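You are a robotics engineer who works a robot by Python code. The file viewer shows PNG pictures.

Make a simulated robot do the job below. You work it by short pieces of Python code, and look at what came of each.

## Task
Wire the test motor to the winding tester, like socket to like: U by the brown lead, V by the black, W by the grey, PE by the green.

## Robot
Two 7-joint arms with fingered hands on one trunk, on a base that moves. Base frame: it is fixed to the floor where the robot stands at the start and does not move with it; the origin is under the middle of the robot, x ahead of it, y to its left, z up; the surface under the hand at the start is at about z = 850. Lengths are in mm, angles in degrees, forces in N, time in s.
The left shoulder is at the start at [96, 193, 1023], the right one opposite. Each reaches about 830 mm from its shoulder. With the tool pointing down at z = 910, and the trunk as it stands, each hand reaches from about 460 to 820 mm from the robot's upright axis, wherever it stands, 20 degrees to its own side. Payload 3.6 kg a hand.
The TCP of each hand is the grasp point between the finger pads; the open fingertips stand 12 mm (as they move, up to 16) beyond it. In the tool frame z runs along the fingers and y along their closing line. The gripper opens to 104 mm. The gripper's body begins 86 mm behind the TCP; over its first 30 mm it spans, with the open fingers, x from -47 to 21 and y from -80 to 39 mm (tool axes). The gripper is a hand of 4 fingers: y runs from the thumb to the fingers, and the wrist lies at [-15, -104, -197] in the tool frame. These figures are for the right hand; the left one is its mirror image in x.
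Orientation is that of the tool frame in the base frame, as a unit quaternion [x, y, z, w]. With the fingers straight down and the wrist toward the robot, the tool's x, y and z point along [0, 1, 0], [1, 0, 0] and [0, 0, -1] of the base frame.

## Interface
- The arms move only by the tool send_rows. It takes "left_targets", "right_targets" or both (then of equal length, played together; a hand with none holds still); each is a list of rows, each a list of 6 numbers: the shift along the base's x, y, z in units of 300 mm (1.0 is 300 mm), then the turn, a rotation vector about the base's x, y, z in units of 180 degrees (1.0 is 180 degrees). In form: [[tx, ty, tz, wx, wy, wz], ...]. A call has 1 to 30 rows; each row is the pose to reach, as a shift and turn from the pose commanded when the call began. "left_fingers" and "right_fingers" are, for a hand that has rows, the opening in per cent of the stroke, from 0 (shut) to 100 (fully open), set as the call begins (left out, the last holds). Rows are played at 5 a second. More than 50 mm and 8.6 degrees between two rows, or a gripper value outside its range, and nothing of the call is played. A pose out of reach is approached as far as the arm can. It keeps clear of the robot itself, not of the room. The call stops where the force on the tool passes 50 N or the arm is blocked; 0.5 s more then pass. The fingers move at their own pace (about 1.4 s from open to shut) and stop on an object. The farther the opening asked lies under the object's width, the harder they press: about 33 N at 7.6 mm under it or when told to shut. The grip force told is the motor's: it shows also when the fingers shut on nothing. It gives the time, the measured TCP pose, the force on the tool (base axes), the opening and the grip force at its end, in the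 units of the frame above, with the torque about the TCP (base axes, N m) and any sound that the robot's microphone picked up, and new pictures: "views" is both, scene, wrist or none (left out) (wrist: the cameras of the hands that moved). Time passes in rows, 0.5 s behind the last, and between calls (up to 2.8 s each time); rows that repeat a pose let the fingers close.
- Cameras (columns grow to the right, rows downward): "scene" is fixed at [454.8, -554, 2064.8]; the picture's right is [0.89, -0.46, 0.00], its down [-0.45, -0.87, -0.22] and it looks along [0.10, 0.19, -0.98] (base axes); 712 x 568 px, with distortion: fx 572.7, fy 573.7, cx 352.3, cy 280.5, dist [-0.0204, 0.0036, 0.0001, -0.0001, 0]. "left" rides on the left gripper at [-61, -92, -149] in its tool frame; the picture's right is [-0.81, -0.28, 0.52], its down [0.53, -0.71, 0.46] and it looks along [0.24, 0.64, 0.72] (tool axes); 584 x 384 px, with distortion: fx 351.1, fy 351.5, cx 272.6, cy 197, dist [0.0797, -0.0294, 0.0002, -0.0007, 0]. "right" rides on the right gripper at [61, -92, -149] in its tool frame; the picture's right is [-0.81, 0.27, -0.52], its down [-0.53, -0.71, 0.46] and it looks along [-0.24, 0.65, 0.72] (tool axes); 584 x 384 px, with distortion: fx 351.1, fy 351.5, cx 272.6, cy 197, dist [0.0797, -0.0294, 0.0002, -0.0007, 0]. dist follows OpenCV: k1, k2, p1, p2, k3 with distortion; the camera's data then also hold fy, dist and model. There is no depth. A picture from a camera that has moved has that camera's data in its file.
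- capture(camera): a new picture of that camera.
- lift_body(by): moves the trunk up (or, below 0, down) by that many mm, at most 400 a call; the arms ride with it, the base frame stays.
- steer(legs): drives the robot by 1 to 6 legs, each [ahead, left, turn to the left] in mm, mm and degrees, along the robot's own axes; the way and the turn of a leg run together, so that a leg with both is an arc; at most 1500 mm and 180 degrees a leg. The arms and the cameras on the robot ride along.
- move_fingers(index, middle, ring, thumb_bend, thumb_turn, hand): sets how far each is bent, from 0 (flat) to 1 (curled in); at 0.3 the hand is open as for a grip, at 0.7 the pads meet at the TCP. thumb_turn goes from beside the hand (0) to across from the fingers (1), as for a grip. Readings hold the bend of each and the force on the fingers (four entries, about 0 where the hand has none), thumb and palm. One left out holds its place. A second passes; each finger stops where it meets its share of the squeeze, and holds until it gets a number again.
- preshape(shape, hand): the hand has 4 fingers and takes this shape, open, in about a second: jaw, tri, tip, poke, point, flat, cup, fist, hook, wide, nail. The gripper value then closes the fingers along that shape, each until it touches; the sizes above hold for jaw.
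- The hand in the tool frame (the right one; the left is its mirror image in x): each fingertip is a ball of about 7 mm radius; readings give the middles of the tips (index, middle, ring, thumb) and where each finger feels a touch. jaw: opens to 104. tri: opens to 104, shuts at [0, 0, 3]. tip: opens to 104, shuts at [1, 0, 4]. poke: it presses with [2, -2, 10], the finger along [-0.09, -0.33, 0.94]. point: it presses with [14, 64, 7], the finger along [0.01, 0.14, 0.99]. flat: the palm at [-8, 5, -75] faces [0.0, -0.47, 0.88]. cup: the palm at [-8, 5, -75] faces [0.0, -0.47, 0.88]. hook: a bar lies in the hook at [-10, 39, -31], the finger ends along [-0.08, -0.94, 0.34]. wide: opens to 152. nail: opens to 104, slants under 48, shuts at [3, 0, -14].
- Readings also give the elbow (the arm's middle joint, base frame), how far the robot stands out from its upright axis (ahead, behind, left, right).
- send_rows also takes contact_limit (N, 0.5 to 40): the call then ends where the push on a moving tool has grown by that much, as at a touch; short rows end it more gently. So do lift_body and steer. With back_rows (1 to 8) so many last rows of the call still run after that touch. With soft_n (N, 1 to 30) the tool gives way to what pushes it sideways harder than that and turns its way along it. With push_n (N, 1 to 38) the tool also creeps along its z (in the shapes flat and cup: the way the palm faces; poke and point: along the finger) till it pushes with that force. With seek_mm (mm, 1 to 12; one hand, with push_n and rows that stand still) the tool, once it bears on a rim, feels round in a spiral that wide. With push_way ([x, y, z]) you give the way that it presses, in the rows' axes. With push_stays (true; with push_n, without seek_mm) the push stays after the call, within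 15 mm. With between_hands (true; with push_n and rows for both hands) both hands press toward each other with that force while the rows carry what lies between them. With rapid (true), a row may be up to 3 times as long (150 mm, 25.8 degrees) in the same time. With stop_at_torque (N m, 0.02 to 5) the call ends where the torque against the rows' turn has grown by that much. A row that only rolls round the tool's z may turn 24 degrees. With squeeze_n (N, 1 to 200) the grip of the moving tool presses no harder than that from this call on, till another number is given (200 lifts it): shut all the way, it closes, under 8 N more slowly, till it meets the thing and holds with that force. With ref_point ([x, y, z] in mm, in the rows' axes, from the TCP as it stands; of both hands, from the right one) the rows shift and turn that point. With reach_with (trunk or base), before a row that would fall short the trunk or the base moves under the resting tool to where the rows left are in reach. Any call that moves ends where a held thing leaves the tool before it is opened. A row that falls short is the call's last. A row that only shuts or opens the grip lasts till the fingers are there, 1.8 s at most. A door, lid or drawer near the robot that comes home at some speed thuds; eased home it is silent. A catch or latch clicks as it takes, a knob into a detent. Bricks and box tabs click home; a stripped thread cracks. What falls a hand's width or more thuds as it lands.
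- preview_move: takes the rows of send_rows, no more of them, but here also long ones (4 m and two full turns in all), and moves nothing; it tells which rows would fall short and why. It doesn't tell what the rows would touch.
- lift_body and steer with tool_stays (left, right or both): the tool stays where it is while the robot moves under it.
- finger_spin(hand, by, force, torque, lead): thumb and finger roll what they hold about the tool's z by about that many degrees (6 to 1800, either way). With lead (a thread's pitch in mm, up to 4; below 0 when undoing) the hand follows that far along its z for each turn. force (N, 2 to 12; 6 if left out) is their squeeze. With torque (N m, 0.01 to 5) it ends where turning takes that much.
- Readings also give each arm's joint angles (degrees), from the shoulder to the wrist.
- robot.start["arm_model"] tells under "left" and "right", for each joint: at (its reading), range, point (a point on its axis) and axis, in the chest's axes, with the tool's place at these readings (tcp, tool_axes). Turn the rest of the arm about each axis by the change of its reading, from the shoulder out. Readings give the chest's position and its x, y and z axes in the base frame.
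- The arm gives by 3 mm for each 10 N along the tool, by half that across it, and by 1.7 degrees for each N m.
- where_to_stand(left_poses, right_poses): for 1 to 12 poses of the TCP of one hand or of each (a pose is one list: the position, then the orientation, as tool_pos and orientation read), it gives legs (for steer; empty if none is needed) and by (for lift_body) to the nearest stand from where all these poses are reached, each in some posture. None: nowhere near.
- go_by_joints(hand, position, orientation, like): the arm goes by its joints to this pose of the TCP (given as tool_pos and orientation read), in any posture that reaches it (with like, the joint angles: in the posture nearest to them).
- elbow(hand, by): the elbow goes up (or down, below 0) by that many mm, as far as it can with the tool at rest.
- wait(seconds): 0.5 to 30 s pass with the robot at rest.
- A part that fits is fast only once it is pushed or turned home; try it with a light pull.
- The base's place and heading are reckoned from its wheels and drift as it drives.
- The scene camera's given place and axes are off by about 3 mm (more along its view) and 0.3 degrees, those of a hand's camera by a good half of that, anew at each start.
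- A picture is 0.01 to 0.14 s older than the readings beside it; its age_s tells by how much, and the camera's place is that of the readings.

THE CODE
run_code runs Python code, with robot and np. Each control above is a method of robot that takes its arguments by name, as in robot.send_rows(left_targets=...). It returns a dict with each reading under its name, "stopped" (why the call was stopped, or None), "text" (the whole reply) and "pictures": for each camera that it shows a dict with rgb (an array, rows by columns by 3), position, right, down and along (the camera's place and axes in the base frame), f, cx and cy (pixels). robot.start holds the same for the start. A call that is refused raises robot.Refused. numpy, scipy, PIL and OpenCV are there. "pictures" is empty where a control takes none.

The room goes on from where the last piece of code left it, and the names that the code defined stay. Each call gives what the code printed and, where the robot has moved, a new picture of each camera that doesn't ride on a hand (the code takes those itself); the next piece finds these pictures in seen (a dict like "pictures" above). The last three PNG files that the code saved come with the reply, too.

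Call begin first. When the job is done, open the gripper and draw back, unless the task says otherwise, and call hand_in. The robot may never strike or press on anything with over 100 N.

Request:
begin()

```text
The code runs in /workdir/runs/start0.
clock: 0.0
left_tool_pos: [430.7, 190.8, 1061.1]
left_orientation: [0.707, 0.707, -0.001, 0.0]
left_ft_force: [-0.3, -0.3, -0.2]
left_ft_torque: [-0.01, 0.01, 0.0]
left_width: 103.8
left_gripper_force: 0.1
left_shape: jaw
left_bend: [0.3, 0.3, 0.3, 0.3, 0.97]
left_finger forces: [0.0, 0.0, 0.0, 0.0, 0.0, 0.1]
left_fingertips: [[-6.2, 58.2, 2.9], [10.7, 59.1, 4.6], [27.9, 59.7, -0.3], [0.2, -58.8, 1.4]]
left_joint angles: [137.7, 53.7, -48.1, 125.0, 88.7, -115.2, 65.4]
left_elbow: [292.2, 432.6, 1080.0]
right_tool_pos: [504.8, -167.1, 1047.7]
right_orientation: [0.708, 0.707, 0.0, -0.001]
right_ft_force: [-0.7, -0.5, -0.7]
right_ft_torque: [-0.03, -0.02, 0.0]
right_width: 103.8
right_gripper_force: 0.0
right_shape: jaw
right_bend: [0.3, 0.3, 0.3, 0.3, 0.97]
right_finger forces: [0.0, 0.1, 0.0, 0.1, 0.0, 0.0]
right_fingertips: [[6.8, 57.9, 3.2], [-10.7, 58.1, 4.0], [-28.2, 59.3, -0.6], [-0.5, -58.7, 1.8]]
right_joint angles: [129.5, 43.0, -47.2, 113.8, -106.9, 115.0, -122.3]
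right_elbow: [339.7, -387.7, 1053.5]
trunk travel left (down, up): [-250.0, 286.0]
robot x, y, heading: [0.6, -0.3, 0.3]
stands out: [581.0, 292.0, 506.0, 466.0]
chest position: [80.2, -0.3, 1034.2]
chest axes: [[0.8012, 0.0, -0.5984], [0.0, 1.0, 0.0], [0.5984, 0.0, 0.8012]]
at 0 s; pictures: scene
```

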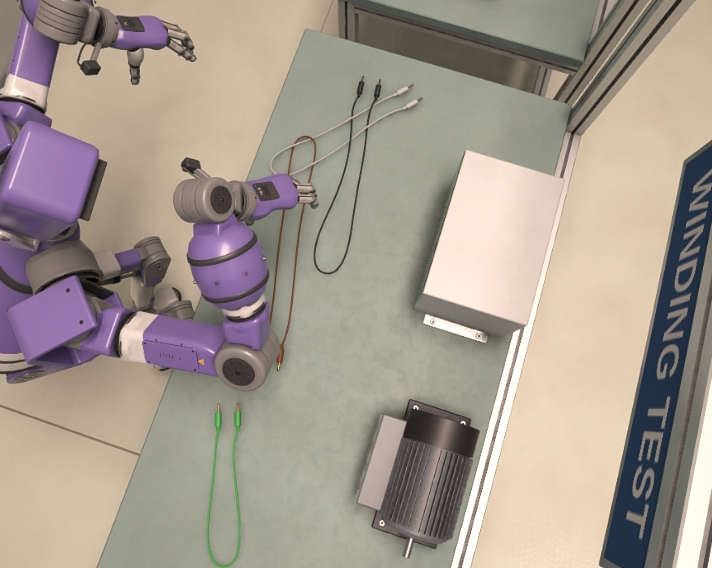

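```python
import numpy as np, cv2
from PIL import Image
print(robot.start.keys())
print(robot.start['arm_model'])
def save(p,name,scale=1):
    im=Image.fromarray(np.asarray(p['rgb']).astype(np.uint8))
    if scale!=1: im=im.resize((int(im.width*scale),int(im.height*scale)),Image.LANCZOS)
    im.save(name)
for c in ['left','right','scene']:
    r=robot.capture(camera=c)
    p=r['pictures'][c]
    print({k:v for k,v in p.items() if k!='rgb'})
    save(p,c+'.png',2)
```

```text
dict_keys(['stopped', 'text', 'clock', 'left_tool_pos', 'left_orientation', 'left_ft_force', 'left_ft_torque', 'left_width', 'left_gripper_force', 'left_shape', 'left_bend', 'left_finger forces', 'left_fingertips', 'left_joint angles', 'left_elbow', 'right_tool_pos', 'right_orientation', 'right_ft_force', 'right_ft_torque', 'right_width', 'right_gripper_force', 'right_shape', 'right_bend', 'right_finger forces', 'right_fingertips', 'right_joint angles', 'right_elbow', 'trunk travel left (down, up)', 'robot x, y, heading', 'stands out', 'chest position', 'chest axes', 'pictures', 'arm_model'])
{'left': {'at': [137.68, 53.68, -48.07, 124.99, 88.72, -115.17, 65.42], 'range': [[-66.0, 170.0], [-23.0, 147.0], [-147.0, 147.0], [2.0, 144.0], [-164.0, 164.0], [-115.0, 115.0], [-172.0, 172.0]], 'point': [[20.0, 124.6, 0.0], [20.0, 192.6, 0.0], [57.3, 268.0, 41.0], [141.8, 431.1, 162.7], [121.9, 367.2, 232.4], [62.6, 206.0, 326.5], [115.4, 206.0, 311.1]], 'axis': [[0.0, -1.0, 0.0], [-0.7394, 0.0, 0.6733], [-0.3988, -0.8057, -0.438], [0.9125, -0.3958, -0.1028], [0.3029, 0.823, -0.4805], [-0.2543, -0.4161, -0.873], [-0.9601, -0.0001, 0.2797]], 'slides': [False, False, False, False, False, False, False], 'tcp': [264.3, 191.0, 231.0], 'tool_axes': [[-0.0001, 1.0, -0.0001], [0.8012, 0.0001, 0.5984], [0.5984, 0.0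, -0.8012]]}, 'right': {'at': [129.53, 43.01, -47.18, 113.78, -106.92, 114.98, -122.34], 'range': [[-66.0, 170.0], [-23.0, 147.0], [-147.0, 147.0], [2.0, 144.0], [-164.0, 164.0], [-115.0, 115.0], [-172.0, 172.0]], 'point': [[20.0, -124.6, 0.0], [20.0, -192.6, 0.0], [72.8, -256.5, 43.6], [194.6, -389.8, 169.8], [184.2, -331.1, 245.9], [131.3, -181.1, 360.2], [184.1, -181.1, 344.8]], 'axis': [[0.0, -1.0, 0.0], [0.6365, 0.0, -0.7713], [0.564, -0.6821, 0.4654], [-0.8245, -0.497, 0.2707], [-0.2701, 0.7659, 0.5835], [-0.2359, 0.5349, -0.8113], [0.9602, 0.0, -0.2792]], 'slides': [False, False, False, False, False, False, False], 'tcp': [333.1, -166.1, 264.7], 'tool_axes': [[0.0, 1.0, -0.0001], [0.8008, 0.0, 0.5989], [0.5989, -0.0001, -0.8008]]}}
{'position': array([ 339.1,  130.1, 1210.4]), 'right': array([-0.2751, -0.8098, -0.5181]), 'down': array([-0.7132,  0.5333, -0.4549]), 'along': array([ 0.6446,  0.2444, -0.7244]), 'f': 351.1, 'cx': 272.6, 'cy': 197.0, 'fy': 351.5, 'dist': array([ 0.0797, -0.0294,  0.0002, -0.0007,  0.    ]), 'model': 'radial', 'age_s': 0.075}
{'position': array([ 412.5, -103. , 1196.6]), 'right': array([ 0.275 , -0.8101,  0.5176]), 'down': array([-0.7136, -0.5329, -0.4549]), 'along': array([ 0.6444, -0.2443, -0.7247]), 'f': 351.1, 'cx': 272.6, 'cy': 197.0, 'fy': 351.5, 'dist': array([ 0.0797, -0.0294,  0.0002, -0.0007,  0.    ]), 'model': 'radial', 'age_s': 0.079}
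{'position': array([ 454.8, -554. , 2064.8]), 'right': array([ 0.887 , -0.4618,  0.    ]), 'down': array([-0.4509, -0.866 , -0.216 ]), 'along': array([ 0.0998,  0.1916, -0.9764]), 'f': 572.7, 'cx': 352.3, 'cy': 280.5, 'fy': 573.7, 'dist': array([-0.0204,  0.0036,  0.0001, -0.0001,  0.    ]), 'model': 'radial', 'age_s': 0.071}
at 0 s; pictures: left.png, right.png, scene.png
```

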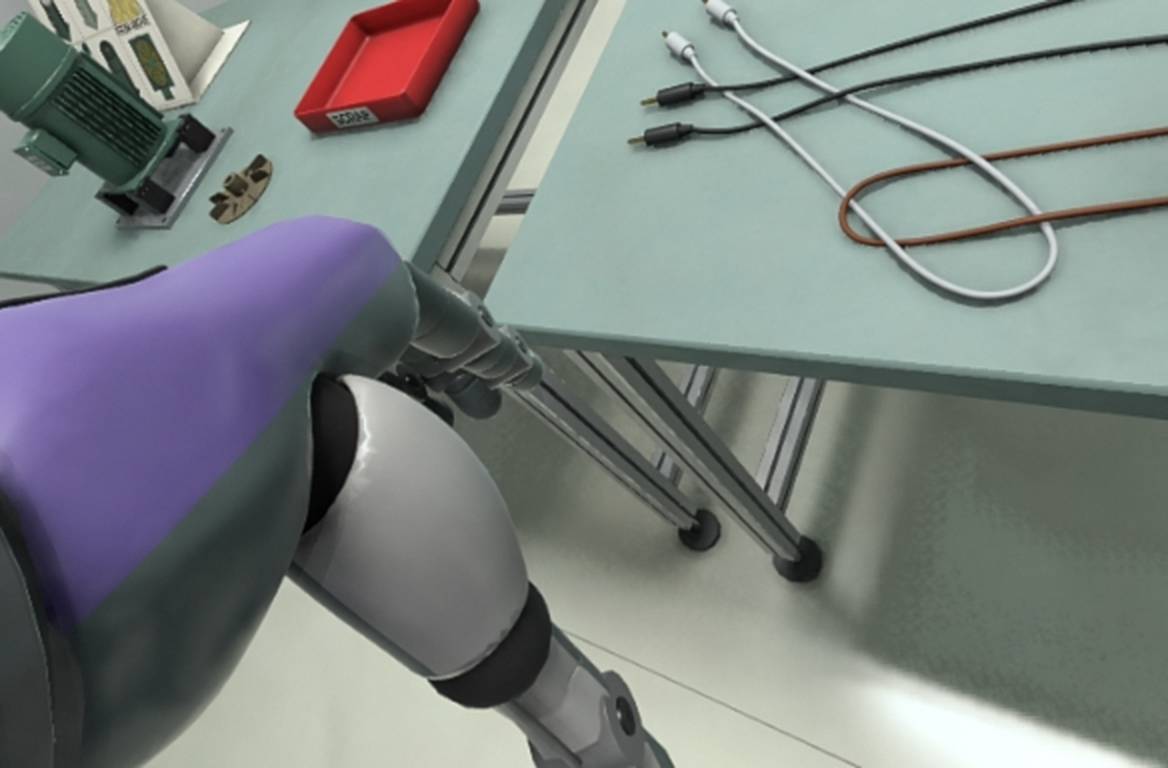

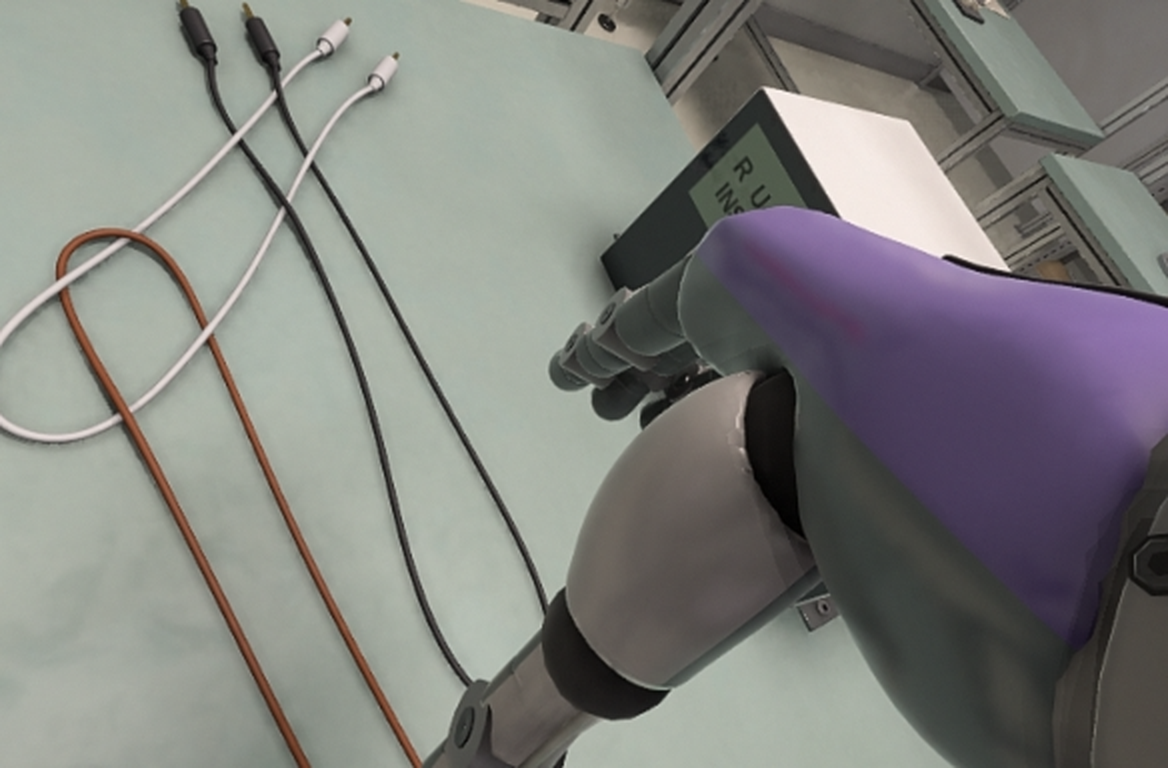

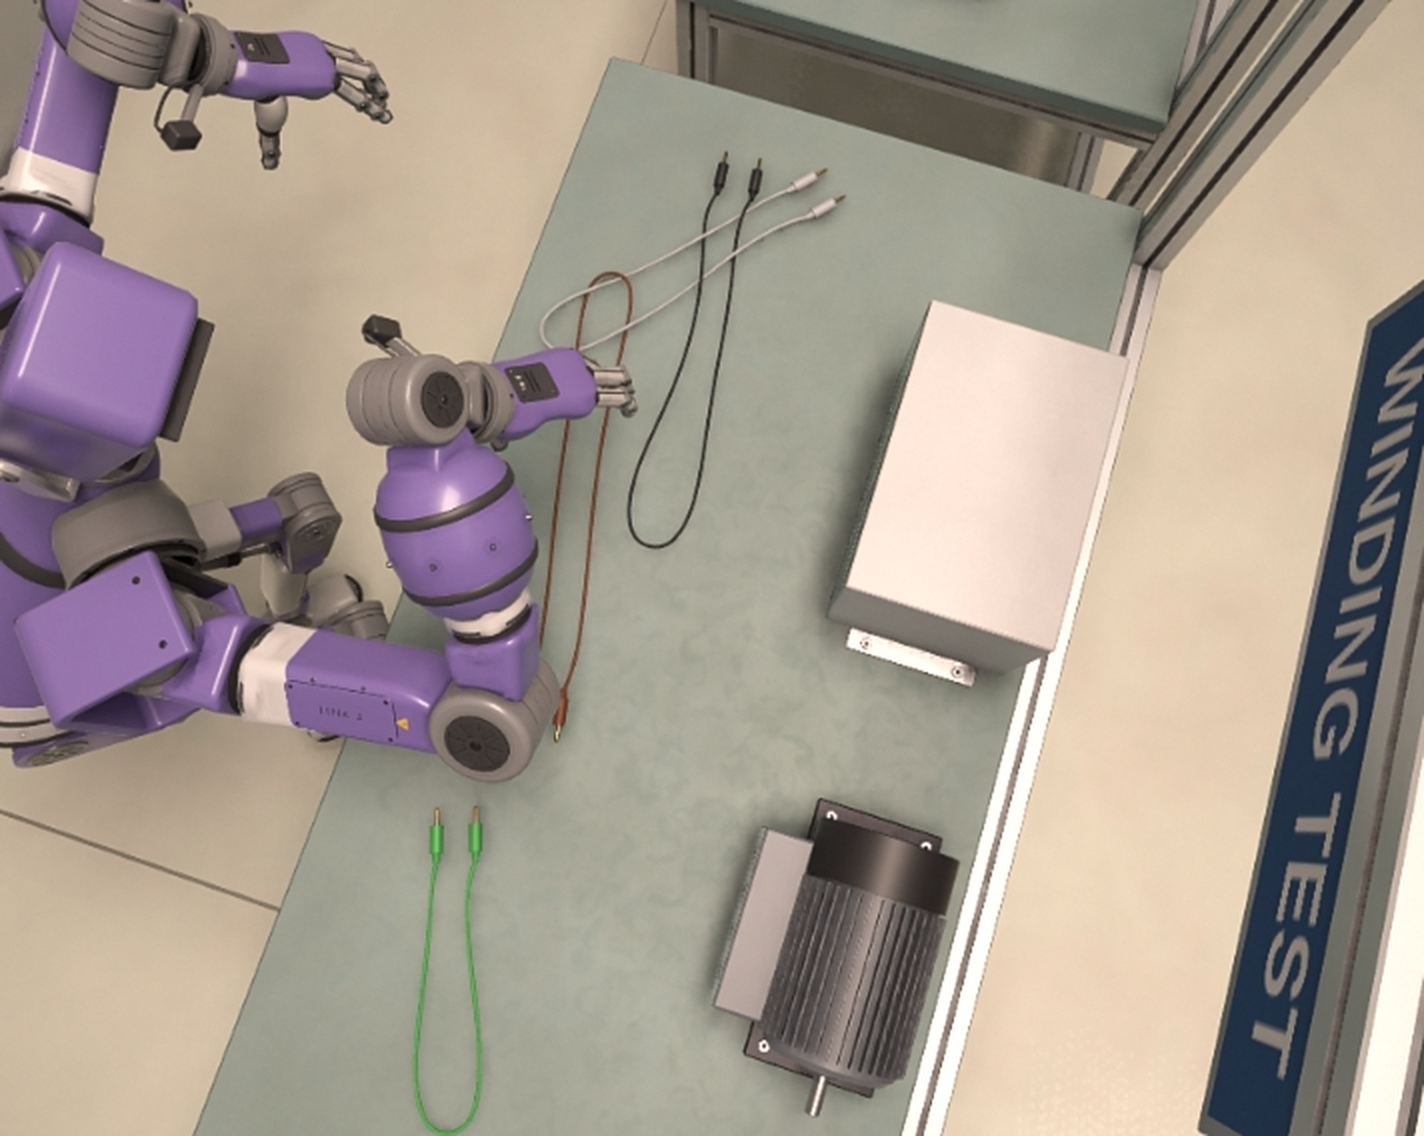

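```python
from scipy.spatial.transform import Rotation as Rot
np.set_printoptions(precision=2,suppress=True,linewidth=160)
def K(p): return np.array([[p['f'],0,p['cx']],[0,p.get('fy',p['f']),p['cy']],[0,0,1.]])
def Rc(p):
    M=np.array([p['right'],p['down'],p['along']],float).T
    u,s,vt=np.linalg.svd(M); return u@vt
def ray(p,uv):
    x=cv2.undistortPoints(np.array([[uv]],float),K(p),np.array(p['dist'],float))[0,0]
    d=Rc(p)@np.array([x[0],x[1],1.]); return d/np.linalg.norm(d)
def onz(p,uv,z):
    d=ray(p,uv); o=np.array(p['position']); return o+d*(z-o[2])/d[2]
def onplane(p,uv,p0,n):
    d=ray(p,uv); o=np.array(p['position']); return o+d*((np.array(p0)-o)@n)/(d@n)
def proj(p,X):
    X=np.atleast_2d(np.array(X,float)); Xc=(X-np.array(p['position']))@Rc(p)
    uv,_=cv2.projectPoints(Xc,np.zeros(3),np.zeros(3),K(p),np.array(p['dist'],float)); return uv[:,0,:]
def tri(obs):
    A=np.zeros((3,3));b=np.zeros(3)
    for p,uv in obs:
        d=ray(p,uv);M=np.eye(3)-np.outer(d,d);A+=M;b+=M@np.array(p['position'])
    X=np.linalg.solve(A,b)
    return X,[proj(p,X)[0]-np.array(uv) for p,uv in obs]
S0=robot.capture(camera='scene')['pictures']['scene']
pts={'tbl corner':(611,59),'tbl front2':(196,1130),'tbl back':(1140,210),'blk1':(721,177),'blk2':(756,181),'gry1':(806,182),'gry2':(824,208),'brn':(561,712),'grn1':(436,840),'grn2':(475,838),'grn loop':(447,1133),'tester fr':(829,614),'motor base':(745,1053),'motor base2':(820,799),'brn loop':(610,272),'blk loop':(655,547),'gry loop':(542,330)}
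for k,v in pts.items(): print(k,onz(S0,(v[0]/2,v[1]/2),852))
for z in (980,1000,1020):
  print(z,[onz(S0,(v[0]/2,v[1]/2),z) for v in [(845,587),(932,302),(1048,650),(1123,356)]])
for z in (920,960):
  print(z,[onz(S0,(v[0]/2,v[1]/2),z) for v in [(765,829),(714,1005)]])
```

```text
tbl corner [764.5  285.15 852.  ]
tbl front2 [-129.86 -592.77  852.  ]
tbl back [1224.11 -178.92  852.  ]
blk1 [808.71  83.96 852.  ]
blk2 [842.72  60.41 852.  ]
gry1 [894.17  32.23 852.  ]
gry2 [896.69  -6.93 852.  ]
brn [ 369.27 -390.47  852.  ]
grn1 [ 197.22 -449.    852.  ]
grn2 [ 233.84 -465.72  852.  ]
grn loop [  89.31 -708.46  852.  ]
tester fr [ 670.35 -429.31  852.  ]
motor base [ 383.52 -777.92  852.  ]
motor base2 [ 568.35 -595.33  852.  ]
brn loop [639.18  35.69 852.  ]
blk loop [ 538.08 -277.3   852.  ]
gry loop [538.79   7.4  852.  ]
980 [array([ 674.04, -426.49,  980.  ]), array([ 897.12, -208.27,  980.  ]), array([ 816.55, -569.77,  980.  ]), array([1039.91, -348.54,  980.  ])]
1000 [array([ 669.99, -428.84, 1000.  ]), array([ 888.97, -214.65, 1000.  ]), array([ 809.88, -569.48, 1000.  ]), array([1029.12, -352.32, 1000.  ])]
1020 [array([ 665.95, -431.19, 1020.  ]), array([ 880.81, -221.02, 1020.  ]), array([ 803.21, -569.19, 1020.  ]), array([1018.33, -356.11, 1020.  ])]
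920 [array([ 500.7 , -593.34,  920.  ]), array([ 381.49, -714.13,  920.  ])]
960 [array([ 499.09, -591.97,  960.  ]), array([ 384.05, -708.54,  960.  ])]
at 0 s; pictures: none, as the robot has not moved
```

```python
th=np.radians(-45.5)
U=np.array([np.cos(th),np.sin(th),0]);V=np.array([-np.sin(th),np.cos(th),0]);Z=np.array([0,0,1.])
B=np.array([U,V,Z]).T   # bench -> base
def b2w(x): return B@np.array(x,float)
def w2b(x): return B.T@np.array(x,float)
st={'r':robot.start}
def upd(r):
    st['r']=r; return r
def pose(h,r=None):
    r=r or st['r']; return np.array(r[h+'_tool_pos'],float),Rot.from_quat(r[h+'_orientation']).as_matrix()
def brief(r,hs=('left','right')):
    print('t',r['clock'],'stopped',r['stopped'],'base',r.get('robot x, y, heading'),'chest',r.get('chest position'))
    for h in hs:
        p,R=pose(h,r)
        print(' ',h,'uvz',w2b(p),'F',w2b(r[h+'_ft_force']),'w',r[h+'_width'],'g',r[h+'_gripper_force'],'q',r[h+'_joint angles'],'elb',w2b(r[h+'_elbow']))
r=upd(robot.lift_body(by=150))
print(r['text'])
```

```text
clock: 2.3
left_tool_pos: [430.4, 191.2, 1211.2]
left_orientation: [0.707, 0.707, -0.001, -0.001]
left_ft_force: [-0.1, 0.0, 0.6]
left_ft_torque: [-0.01, -0.01, 0.01]
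left_width: 103.8
left_gripper_force: 0.0
left_shape: jaw
left_bend: [0.3, 0.3, 0.3, 0.3, 0.97]
left_finger forces: [0.1, 0.0, 0.0, 0.0, 0.1, 0.0]
left_fingertips: [[-6.2, 58.2, 2.9], [10.7, 59.1, 4.6], [27.9, 59.7, -0.3], [0.2, -58.8, 1.4]]
left_joint angles: [128.0, 51.3, -48.5, 119.9, 84.5, -115.0, 61.2]
left_elbow: [276.2, 421.8, 1221.4]
right_tool_pos: [506.1, -165.8, 1196.6]
right_orientation: [0.708, 0.707, -0.001, -0.001]
right_ft_force: [-0.1, 0.4, 0.3]
right_ft_torque: [0.0, 0.01, 0.04]
right_width: 103.8
right_gripper_force: 0.0
right_shape: jaw
right_bend: [0.3, 0.3, 0.3, 0.3, 0.97]
right_finger forces: [0.0, 0.0, 0.0, 0.1, 0.0, 0.0]
right_fingertips: [[6.8, 57.9, 3.2], [-10.7, 58.1, 4.0], [-28.2, 59.3, -0.6], [-0.5, -58.7, 1.8]]
right_joint angles: [126.0, 43.5, -54.8, 107.8, -106.3, 109.1, -124.9]
right_elbow: [306.5, -386.7, 1216.6]
trunk travel left (down, up): [-400.0, 136.0]
robot x, y, heading: [0.6, -0.3, 0.3]
stands out: [581.0, 260.0, 498.0, 467.0]
chest position: [52.2, 0.7, 1176.3]
chest axes: [[0.881, 0.0, -0.4732], [0.0, 1.0, 0.0], [0.4732, 0.0, 0.881]]
at 2 s; pictures: scene
```

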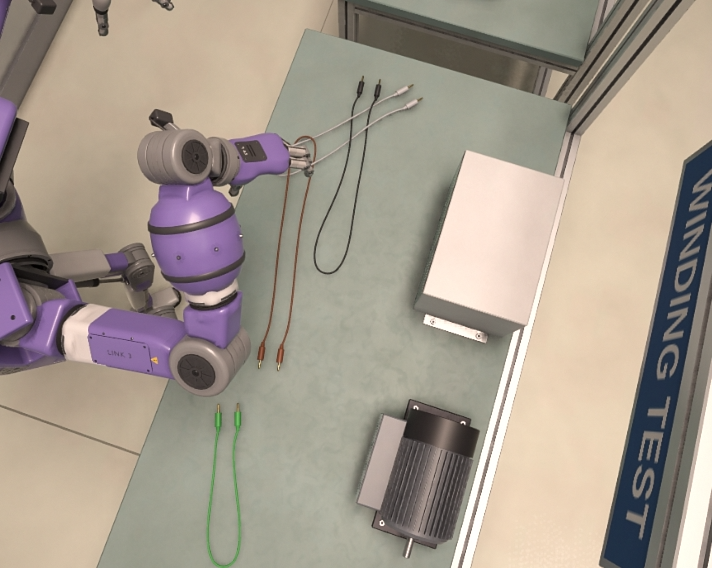

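```python
from scipy.optimize import least_squares
AM=robot.start['arm_model']
def fk_chest(h,q,full=False):
    m=AM[h]; R=np.eye(3); t=np.zeros(3); P=[]
    for i in range(7):
        a=np.array(m['axis'][i]);a/=np.linalg.norm(a); p=np.array(m['point'][i])
        P.append(R@p+t)
        Ri=Rot.from_rotvec(a*np.radians(q[i]-m['at'][i])).as_matrix()
        t=R@(p-Ri@p)+t; R=R@Ri
    pos=R@np.array(m['tcp'])+t; Rt=R@np.array(m['tool_axes']).T
    return (pos,Rt,np.array(P)) if full else (pos,Rt)
def chest(r=None):
    r=r or st['r']; return np.array(r['chest position'],float),np.array(r['chest axes'],float).T
def fk(h,q,ch=None):
    c,C=ch or chest(); p,R,P=fk_chest(h,q,True); return C@p+c,C@R,P@C.T+c
for h in ('left','right'):
    p,R,P=fk(h,r[h+'_joint angles']); print(p,pose(h)[0],P[3],r[h+'_elbow'])
def rows_to(p0,R0,p1,R1,mm=30,deg=6,n=None):
    dp=np.array(p1)-p0; rv=Rot.from_matrix(R1@R0.T).as_rotvec()
    if n is None: n=int(max(1,np.ceil(np.linalg.norm(dp)/mm),np.ceil(np.degrees(np.linalg.norm(rv))/deg)))
    return [list(dp*k/n/300)+list(rv*k/n/np.pi) for k in range(1,n+1)]
def preview(h,p1,R1):
    p0,R0=pose(h); rows=rows_to(p0,R0,p1,R1,45,8)
    if len(rows)>30: rows=rows_to(p0,R0,p1,R1,n=30)
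    x=robot.preview_move(**{h+'_targets':rows}); print(x['text']); return x
def Rax(a,d): return Rot.from_rotvec(np.array(a,float)/np.linalg.norm(a)*np.radians(d)).as_matrix()
def Rdown(ydir):
    y=np.array(ydir,float);y/=np.linalg.norm(y);z=-Z;return np.array([np.cross(y,z),y,z]).T
CAM={'right':dict(p=np.array([61,-92,-149.])),'left':dict(p=np.array([-61,-92,-149.]))}
for h in CAM:
    pic=robot.capture(camera=h)['pictures'][h]; p,R=pose(h)
    CAM[h]['R']=R.T@Rc(pic); print(R.T@(pic['position']-p)); print(CAM[h]['R'])
def fakecam(h,p,R):
    C=R@CAM[h]['R']; return dict(position=p+R@CAM[h]['p'],right=C[:,0],down=C[:,1],along=C[:,2],f=351.1,fy=351.5,cx=272.6,cy=197,dist=np.array([0.0797,-0.0294,0.0002,-0.0007,0]))
R1=Rax(V,-20)@Rdown(Rax(Z,-5)@U); 
p1=b2w([600,200,1000])
fc=fakecam('right',p1,R1); print(w2b(fc['position']))
print(proj(fc,[b2w([775,v,z]) for v in (180,480) for z in (850,1000)]))
preview('right',p1,R1)
```

```text
[ 429.45  192.29 1210.64] [ 430.4  191.2 1211.2] [ 275.63  423.1  1221.84] [276.2, 421.8, 1221.4]
[ 504.38 -165.05 1195.96] [ 506.1 -165.8 1196.6] [ 308.06 -389.4  1216.28] [306.5, -386.7, 1216.6]
[  61.87  -91.91 -149.04]
[[-0.81 -0.53 -0.24]
 [ 0.27 -0.71  0.64]
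 [-0.52  0.45  0.72]]
[ -60.8   -91.52 -147.44]
[[-0.81  0.53  0.24]
 [-0.27 -0.71  0.65]
 [ 0.52  0.46  0.72]]
[ 467.91  268.79 1110.49]
[[ 214.29  240.29]
 [ 290.11  140.64]
 [-100.06   89.7 ]
 [ -81.19  -97.87]]
every row is in reach
right fingertips at the last pose, as now bent (base frame): [[602.0, -327.0, 1018.0], [590.0, -339.0, 1017.0], [576.0, -349.0, 1020.0], [528.0, -246.0, 979.0]]
at 2 s; pictures: scene
```

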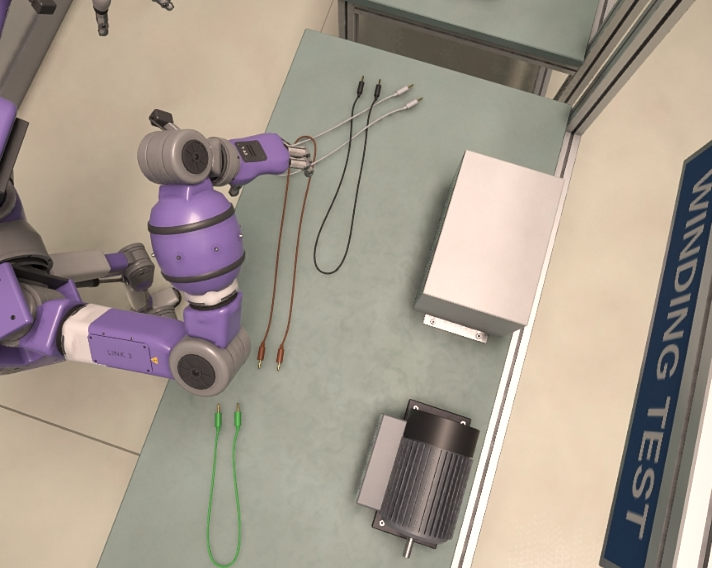

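```python
def move(h,p1,R1=None,mm=30,deg=6,fingers=None,hold=1,frm=None,**kw):
    p0,R0=frm or pose(h)
    if R1 is None: R1=R0
    rows=rows_to(p0,R0,p1,R1,mm,deg)
    if len(rows)+hold>30:
        k=int(np.ceil((len(rows))/(30-hold)))
        for i in range(1,k+1):
            rv=Rot.from_matrix(R1@R0.T).as_rotvec()
            pi=p0+(np.array(p1)-p0)*i/k; Ri=Rot.from_rotvec(rv*i/k).as_matrix()@R0
            r=move(h,pi,Ri,mm*1.05,deg*1.05,fingers,hold if i==k else 0,**kw)
            if r['stopped']: break
        return r
    rows+= [rows[-1]]*hold
    a={h+'_targets':[[float(x) for x in row] for row in rows]}
    if fingers is not None: a[h+'_fingers']=fingers
    r=upd(robot.send_rows(**a,**kw))
    p,R=pose(h)
    e=np.linalg.norm(p-p1); ea=np.degrees(np.linalg.norm(Rot.from_matrix(R@R1.T).as_rotvec()))
    if r['stopped'] or e>3 or ea>2: print('!! move',h,'stopped',r['stopped'],'err',w2b(p-p1),round(ea,1))
    return r
PICS={}
def shot(c,name=None,scale=2,file=None):
    p=robot.capture(camera=c)['pictures'][c]
    if name: PICS[name]=p
    save(p,(file or name or c)+'.png',scale); return p
R1=Rax(Z,12)@Rax(V,-20)@Rdown(U); p1=b2w([590,250,990])
fc=fakecam('right',p1,R1); print(w2b(fc['position']))
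print(proj(fc,[b2w([775,v,z]) for v in (180,480) for z in (850,1000)]))
r=move('right',p1,R1); brief(r)
shot('right','t1');
```

```text
[ 442.91  281.1  1098.55]
[[286.53 282.01]
 [378.38 196.13]
 [ 76.14 116.41]
 [129.4  -13.02]]
t 4.5 stopped None base [0.6, -0.3, 0.3] chest [52.6, 0.1, 1178.6]
  left uvz [ 165.17  439.02 1211.2 ] F [-0.28 -0.29  0.2 ] w 103.8 g 0.1 q [127.0, 51.1, -47.9, 120.2, 84.1, -115.2, 61.3] elb [-108.61  493.69 1221.  ]
  right uvz [589.91 249.18 990.1 ] F [-0.42 -0.57 -0.2 ] w 103.4 g 0.0 q [106.5, 49.6, -81.4, 114.1, -154.2, 97.6, -88.4] elb [ 497.69  -82.21 1129.6 ]
at 5 s; pictures: scene, t1.png
```

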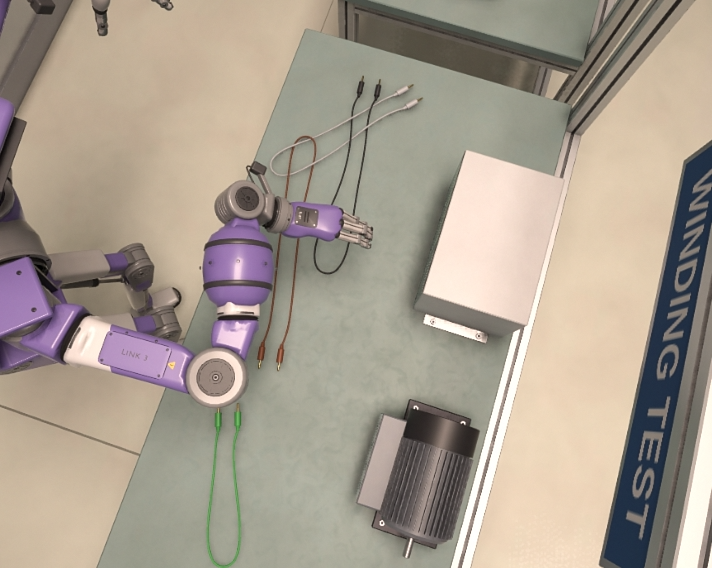

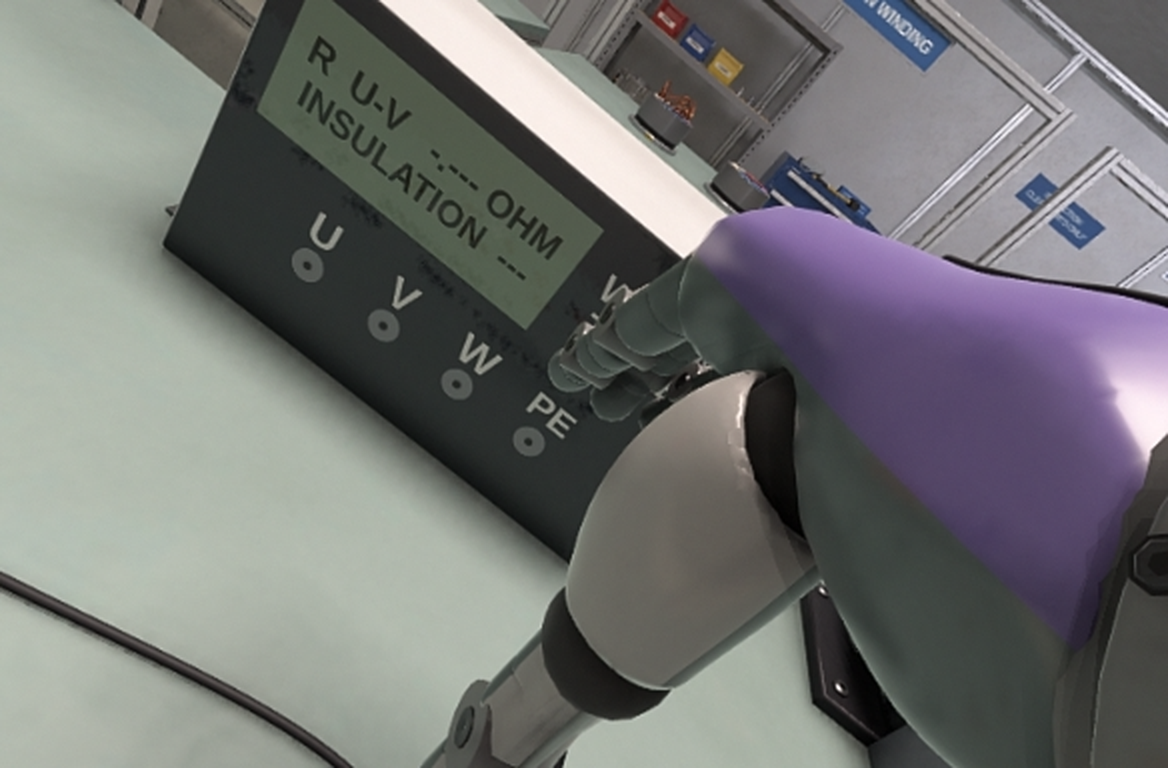

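```python
for uv in [(308,265),(384,325),(457,383),(529,441)]:
    print(w2b(onplane(PICS['t1'],(uv[0]/2,uv[1]/2),b2w([775,0,0]),U)))
R1=Rax(Z,25)@Rax(V,-20)@Rdown(U); p1=b2w([620,110,990])
r=move('right',p1,R1); brief(r,['right'])
shot('right','t2');
R1=Rax(Z,0)@Rax(V,-20)@Rdown(U); p1=b2w([610,-170,990])
preview('right',p1,R1)
```

```text
[775.   399.18 896.05]
[775.   348.33 896.44]
[775.   297.91 896.71]
[775.   246.76 896.67]
t 6.1 stopped None base [0.6, -0.3, 0.3] chest [53.1, 0.2, 1178.6]
  right uvz [619.34 109.64 990.3 ] F [-0.99  0.42 -0.3 ] w 103.4 g 0.2 q [102.0, 84.9, -79.6, 129.2, -150.3, 67.2, -101.5] elb [ 446.24 -263.54 1161.3 ]
every row is in reach
right fingertips at the last pose, as now bent (base frame): [[350.0, -590.0, 1007.0], [339.0, -602.0, 1006.0], [326.0, -613.0, 1010.0], [268.0, -515.0, 968.0]]
at 6 s; pictures: scene, t2.png
```

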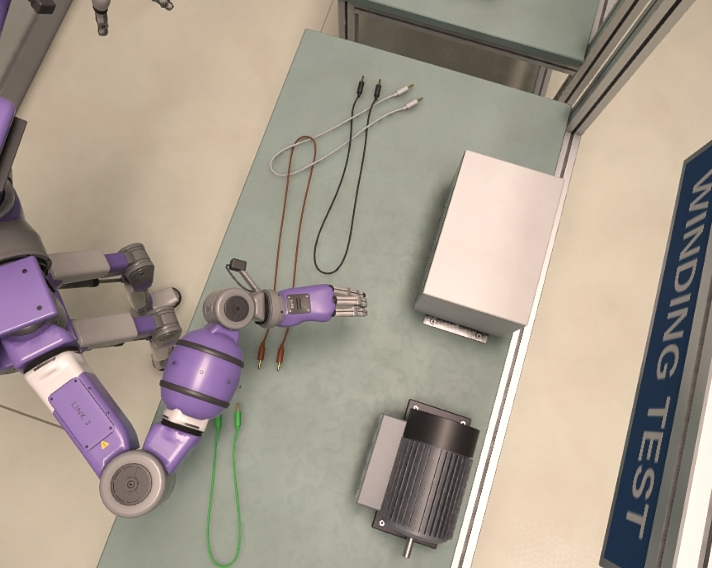

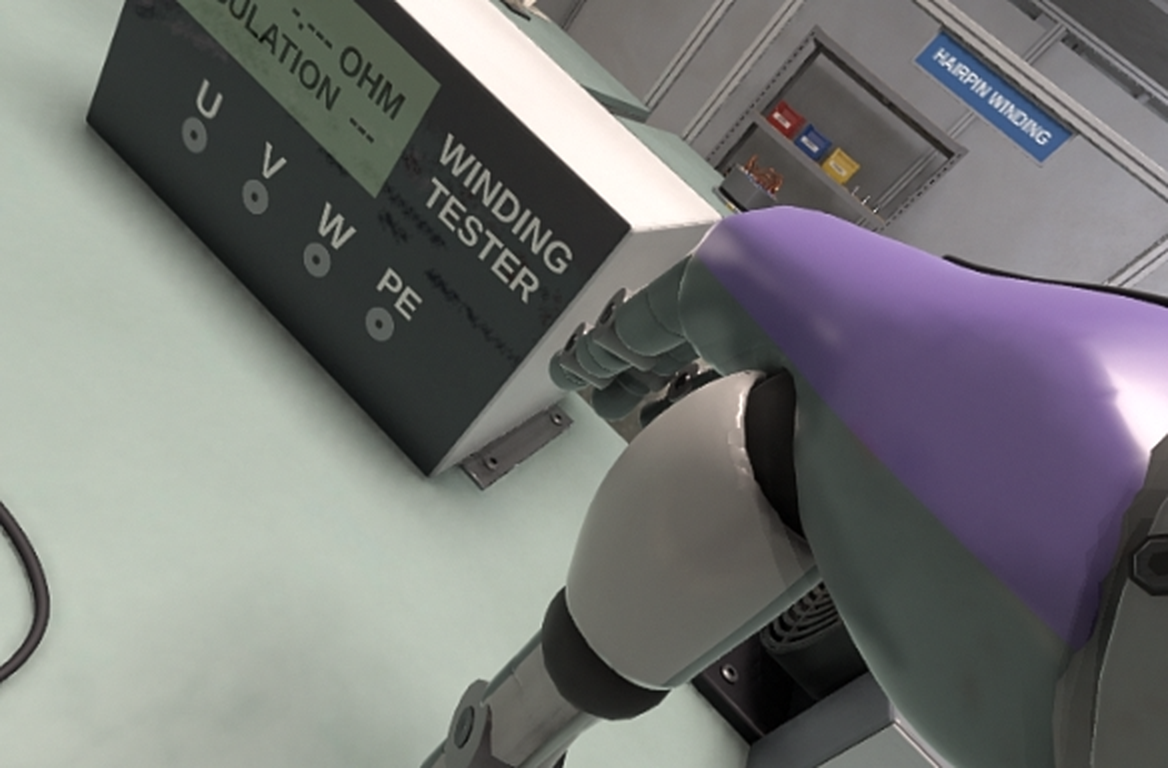

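```python
for a,b in zip([(308,265),(384,325),(457,383),(529,441),(164,245)],[(194,134),(256,196),(317,259),(379,323),(87,120)]):
    X,e=tri([(PICS['t1'],np.array(a)/2-.25),(PICS['t2'],np.array(b)/2-.25)]); print(w2b(X),e)
R1=Rax(Z,0)@Rax(V,-20)@Rdown(U); p1=b2w([620,-210,985])
r=move('right',p1,R1); brief(r,['right'])
shot('right','m1');
```

```text
[767.   396.58 902.07] [array([ 0.54, -0.75]), array([-0.61,  0.64])]
[768.33 347.31 901.68] [array([ 0.55, -0.76]), array([-0.64,  0.67])]
[768.58 297.98 901.48] [array([ 0.39, -0.55]), array([-0.47,  0.5 ])]
[767.22 248.01 902.19] [array([ 0.35, -0.51]), array([-0.43,  0.47])]
[768.36 468.06 854.64] [array([ 0.73, -0.9 ]), array([-0.81,  0.72])]
t 8.8 stopped None base [0.6, -0.3, 0.3] chest [52.8, -0.5, 1176.3]
  right uvz [ 619.39 -211.47  985.  ] F [ 0.35 -0.07 -0.3 ] w 103.4 g 0.0 q [102.2, 133.7, -91.5, 130.4, -148.8, 40.4, -102.5] elb [ 231.89 -391.5  1219.5 ]
at 9 s; pictures: scene, m1.png
```

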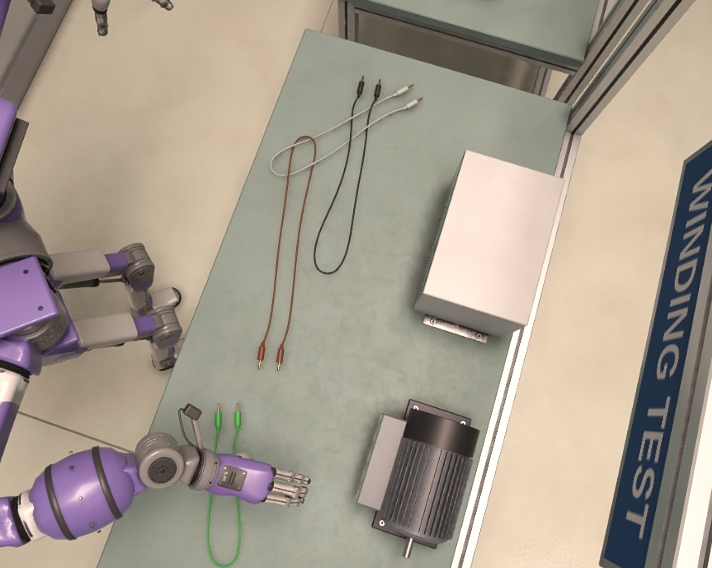

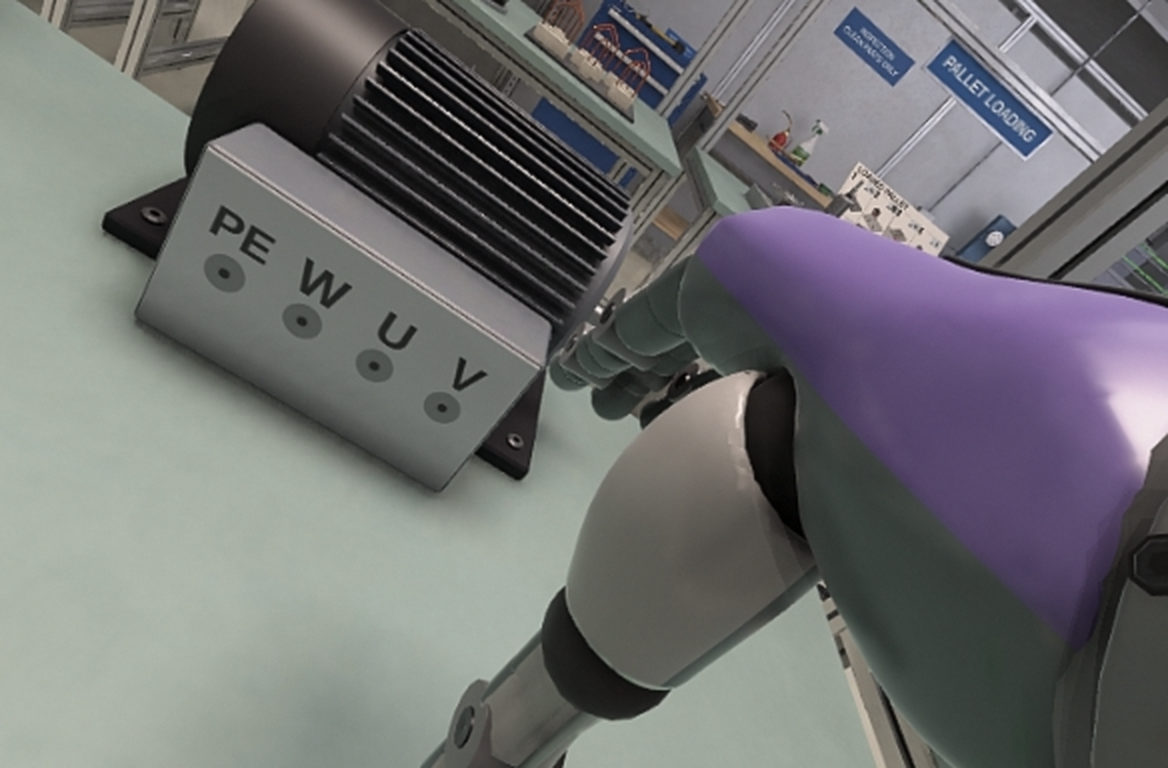

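```python
R1=Rax(Z,-20)@Rax(V,-15)@Rdown(U); p1=b2w([650,-120,945])
fc=fakecam('right',p1,R1); print(proj(fc,[b2w([770,v,900]) for v in (-80,-205)]))
r=move('right',p1,R1); brief(r,['right'])
shot('right','m2');
R1=Rax(Z,0)@Rax(V,20)@Rdown(U); p1=b2w([490,-235,940])
fc=fakecam('right',p1,R1); print(proj(fc,[b2w([458,-174,856]),b2w([496,-159,856])]))
preview('right',p1,R1);
```

```text
[[168.12 149.4 ]
 [295.92 199.42]]
t 10.2 stopped None base [0.5, -0.3, 0.3] chest [53.0, 1.2, 1177.1]
  right uvz [ 650.11 -118.71  946.9 ] F [-0.42 -0.29  0.2 ] w 103.4 g 0.1 q [103.2, 103.2, -89.5, 126.8, -148.7, 81.9, -79.3] elb [ 377.32 -331.82 1177.  ]
[[120.24 264.78]
 [133.65 203.66]]
every row is in reach
right fingertips at the last pose, as now bent (base frame): [[219.0, -548.0, 915.0], [207.0, -561.0, 914.0], [196.0, -573.0, 918.0], [137.0, -475.0, 957.0]]
at 10 s; pictures: scene, m2.png
```

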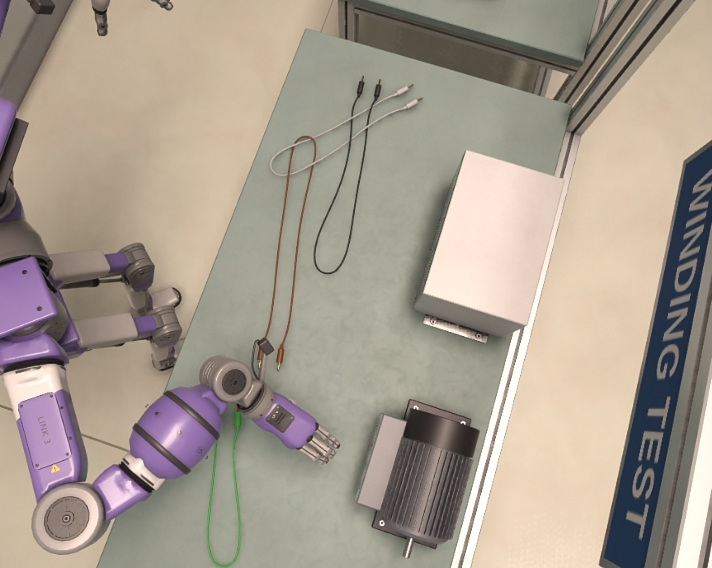

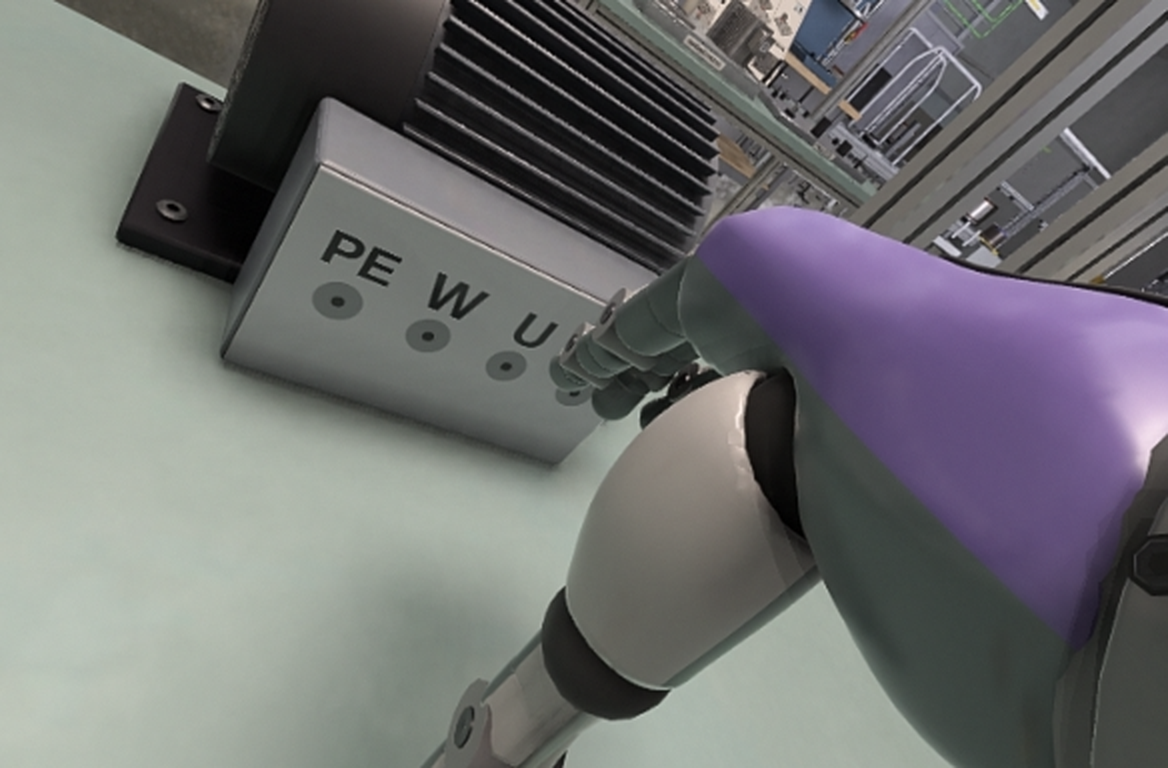

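```python
for a,b in zip([(224,273),(302,320),(374,365),(442,408),(136,316),(209,146)],[(337,301),(428,336),(506,366),(574,393),(222,358),(319,165)]):
    X,e=tri([(PICS['m1'],np.array(a)/2-.25),(PICS['m2'],np.array(b)/2-.25)]); print(w2b(X),e)
R1=Rax(Z,0)@Rax(V,20)@Rdown(U); p1=b2w([500,-235,935])
r=move('right',p1,R1); brief(r,['right'])
shot('right','g1');
R1=Rax(Z,30)@Rax(V,0)@Rdown(U); p1=b2w([500,-180,905])
fc=fakecam('right',p1,R1); print(proj(fc,[b2w([458,-174,856]),b2w([496,-159,856])]))
r=move('right',p1,R1); brief(r,['right'])
shot('right','g2');
```

```text
[772.21 -79.35 898.6 ] [array([-0.37,  0.4 ]), array([ 0.3 , -0.56])]
[ 771.75 -117.72  899.31] [array([-0.47,  0.53]), array([ 0.38, -0.7 ])]
[ 771.86 -156.04  899.23] [array([-0.37,  0.44]), array([ 0.29, -0.55])]
[ 772.55 -194.9   898.41] [array([-0.37,  0.46]), array([ 0.29, -0.54])]
[774.38 -53.24 849.91] [array([-0.53,  0.45]), array([ 0.43, -0.67])]
[774.69 -53.03 946.23] [array([-0.53,  0.71]), array([ 0.48, -1.03])]
t 12.1 stopped None base [0.6, -0.3, 0.3] chest [52.9, -0.0, 1174.3]
  right uvz [ 499.31 -235.64  934.2 ] F [0.63 0.22 0.1 ] w 103.4 g 0.1 q [102.8, 134.8, -87.6, 125.2, -96.7, 63.3, -140.8] elb [ 225.89 -392.04 1221.7 ]
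[[163.03 322.65]
 [203.9  263.88]]
t 13.7 stopped None base [0.6, -0.3, 0.3] chest [52.7, 0.3, 1176.3]
  right uvz [ 502.14 -178.98  905.5 ] F [-0.5   0.21 -0.6 ] w 103.4 g 0.0 q [102.8, 139.2, -101.0, 134.4, -109.9, 30.8, -160.1] elb [ 198.82 -393.76 1218.8 ]
at 14 s; pictures: scene, g1.png, g2.png
```

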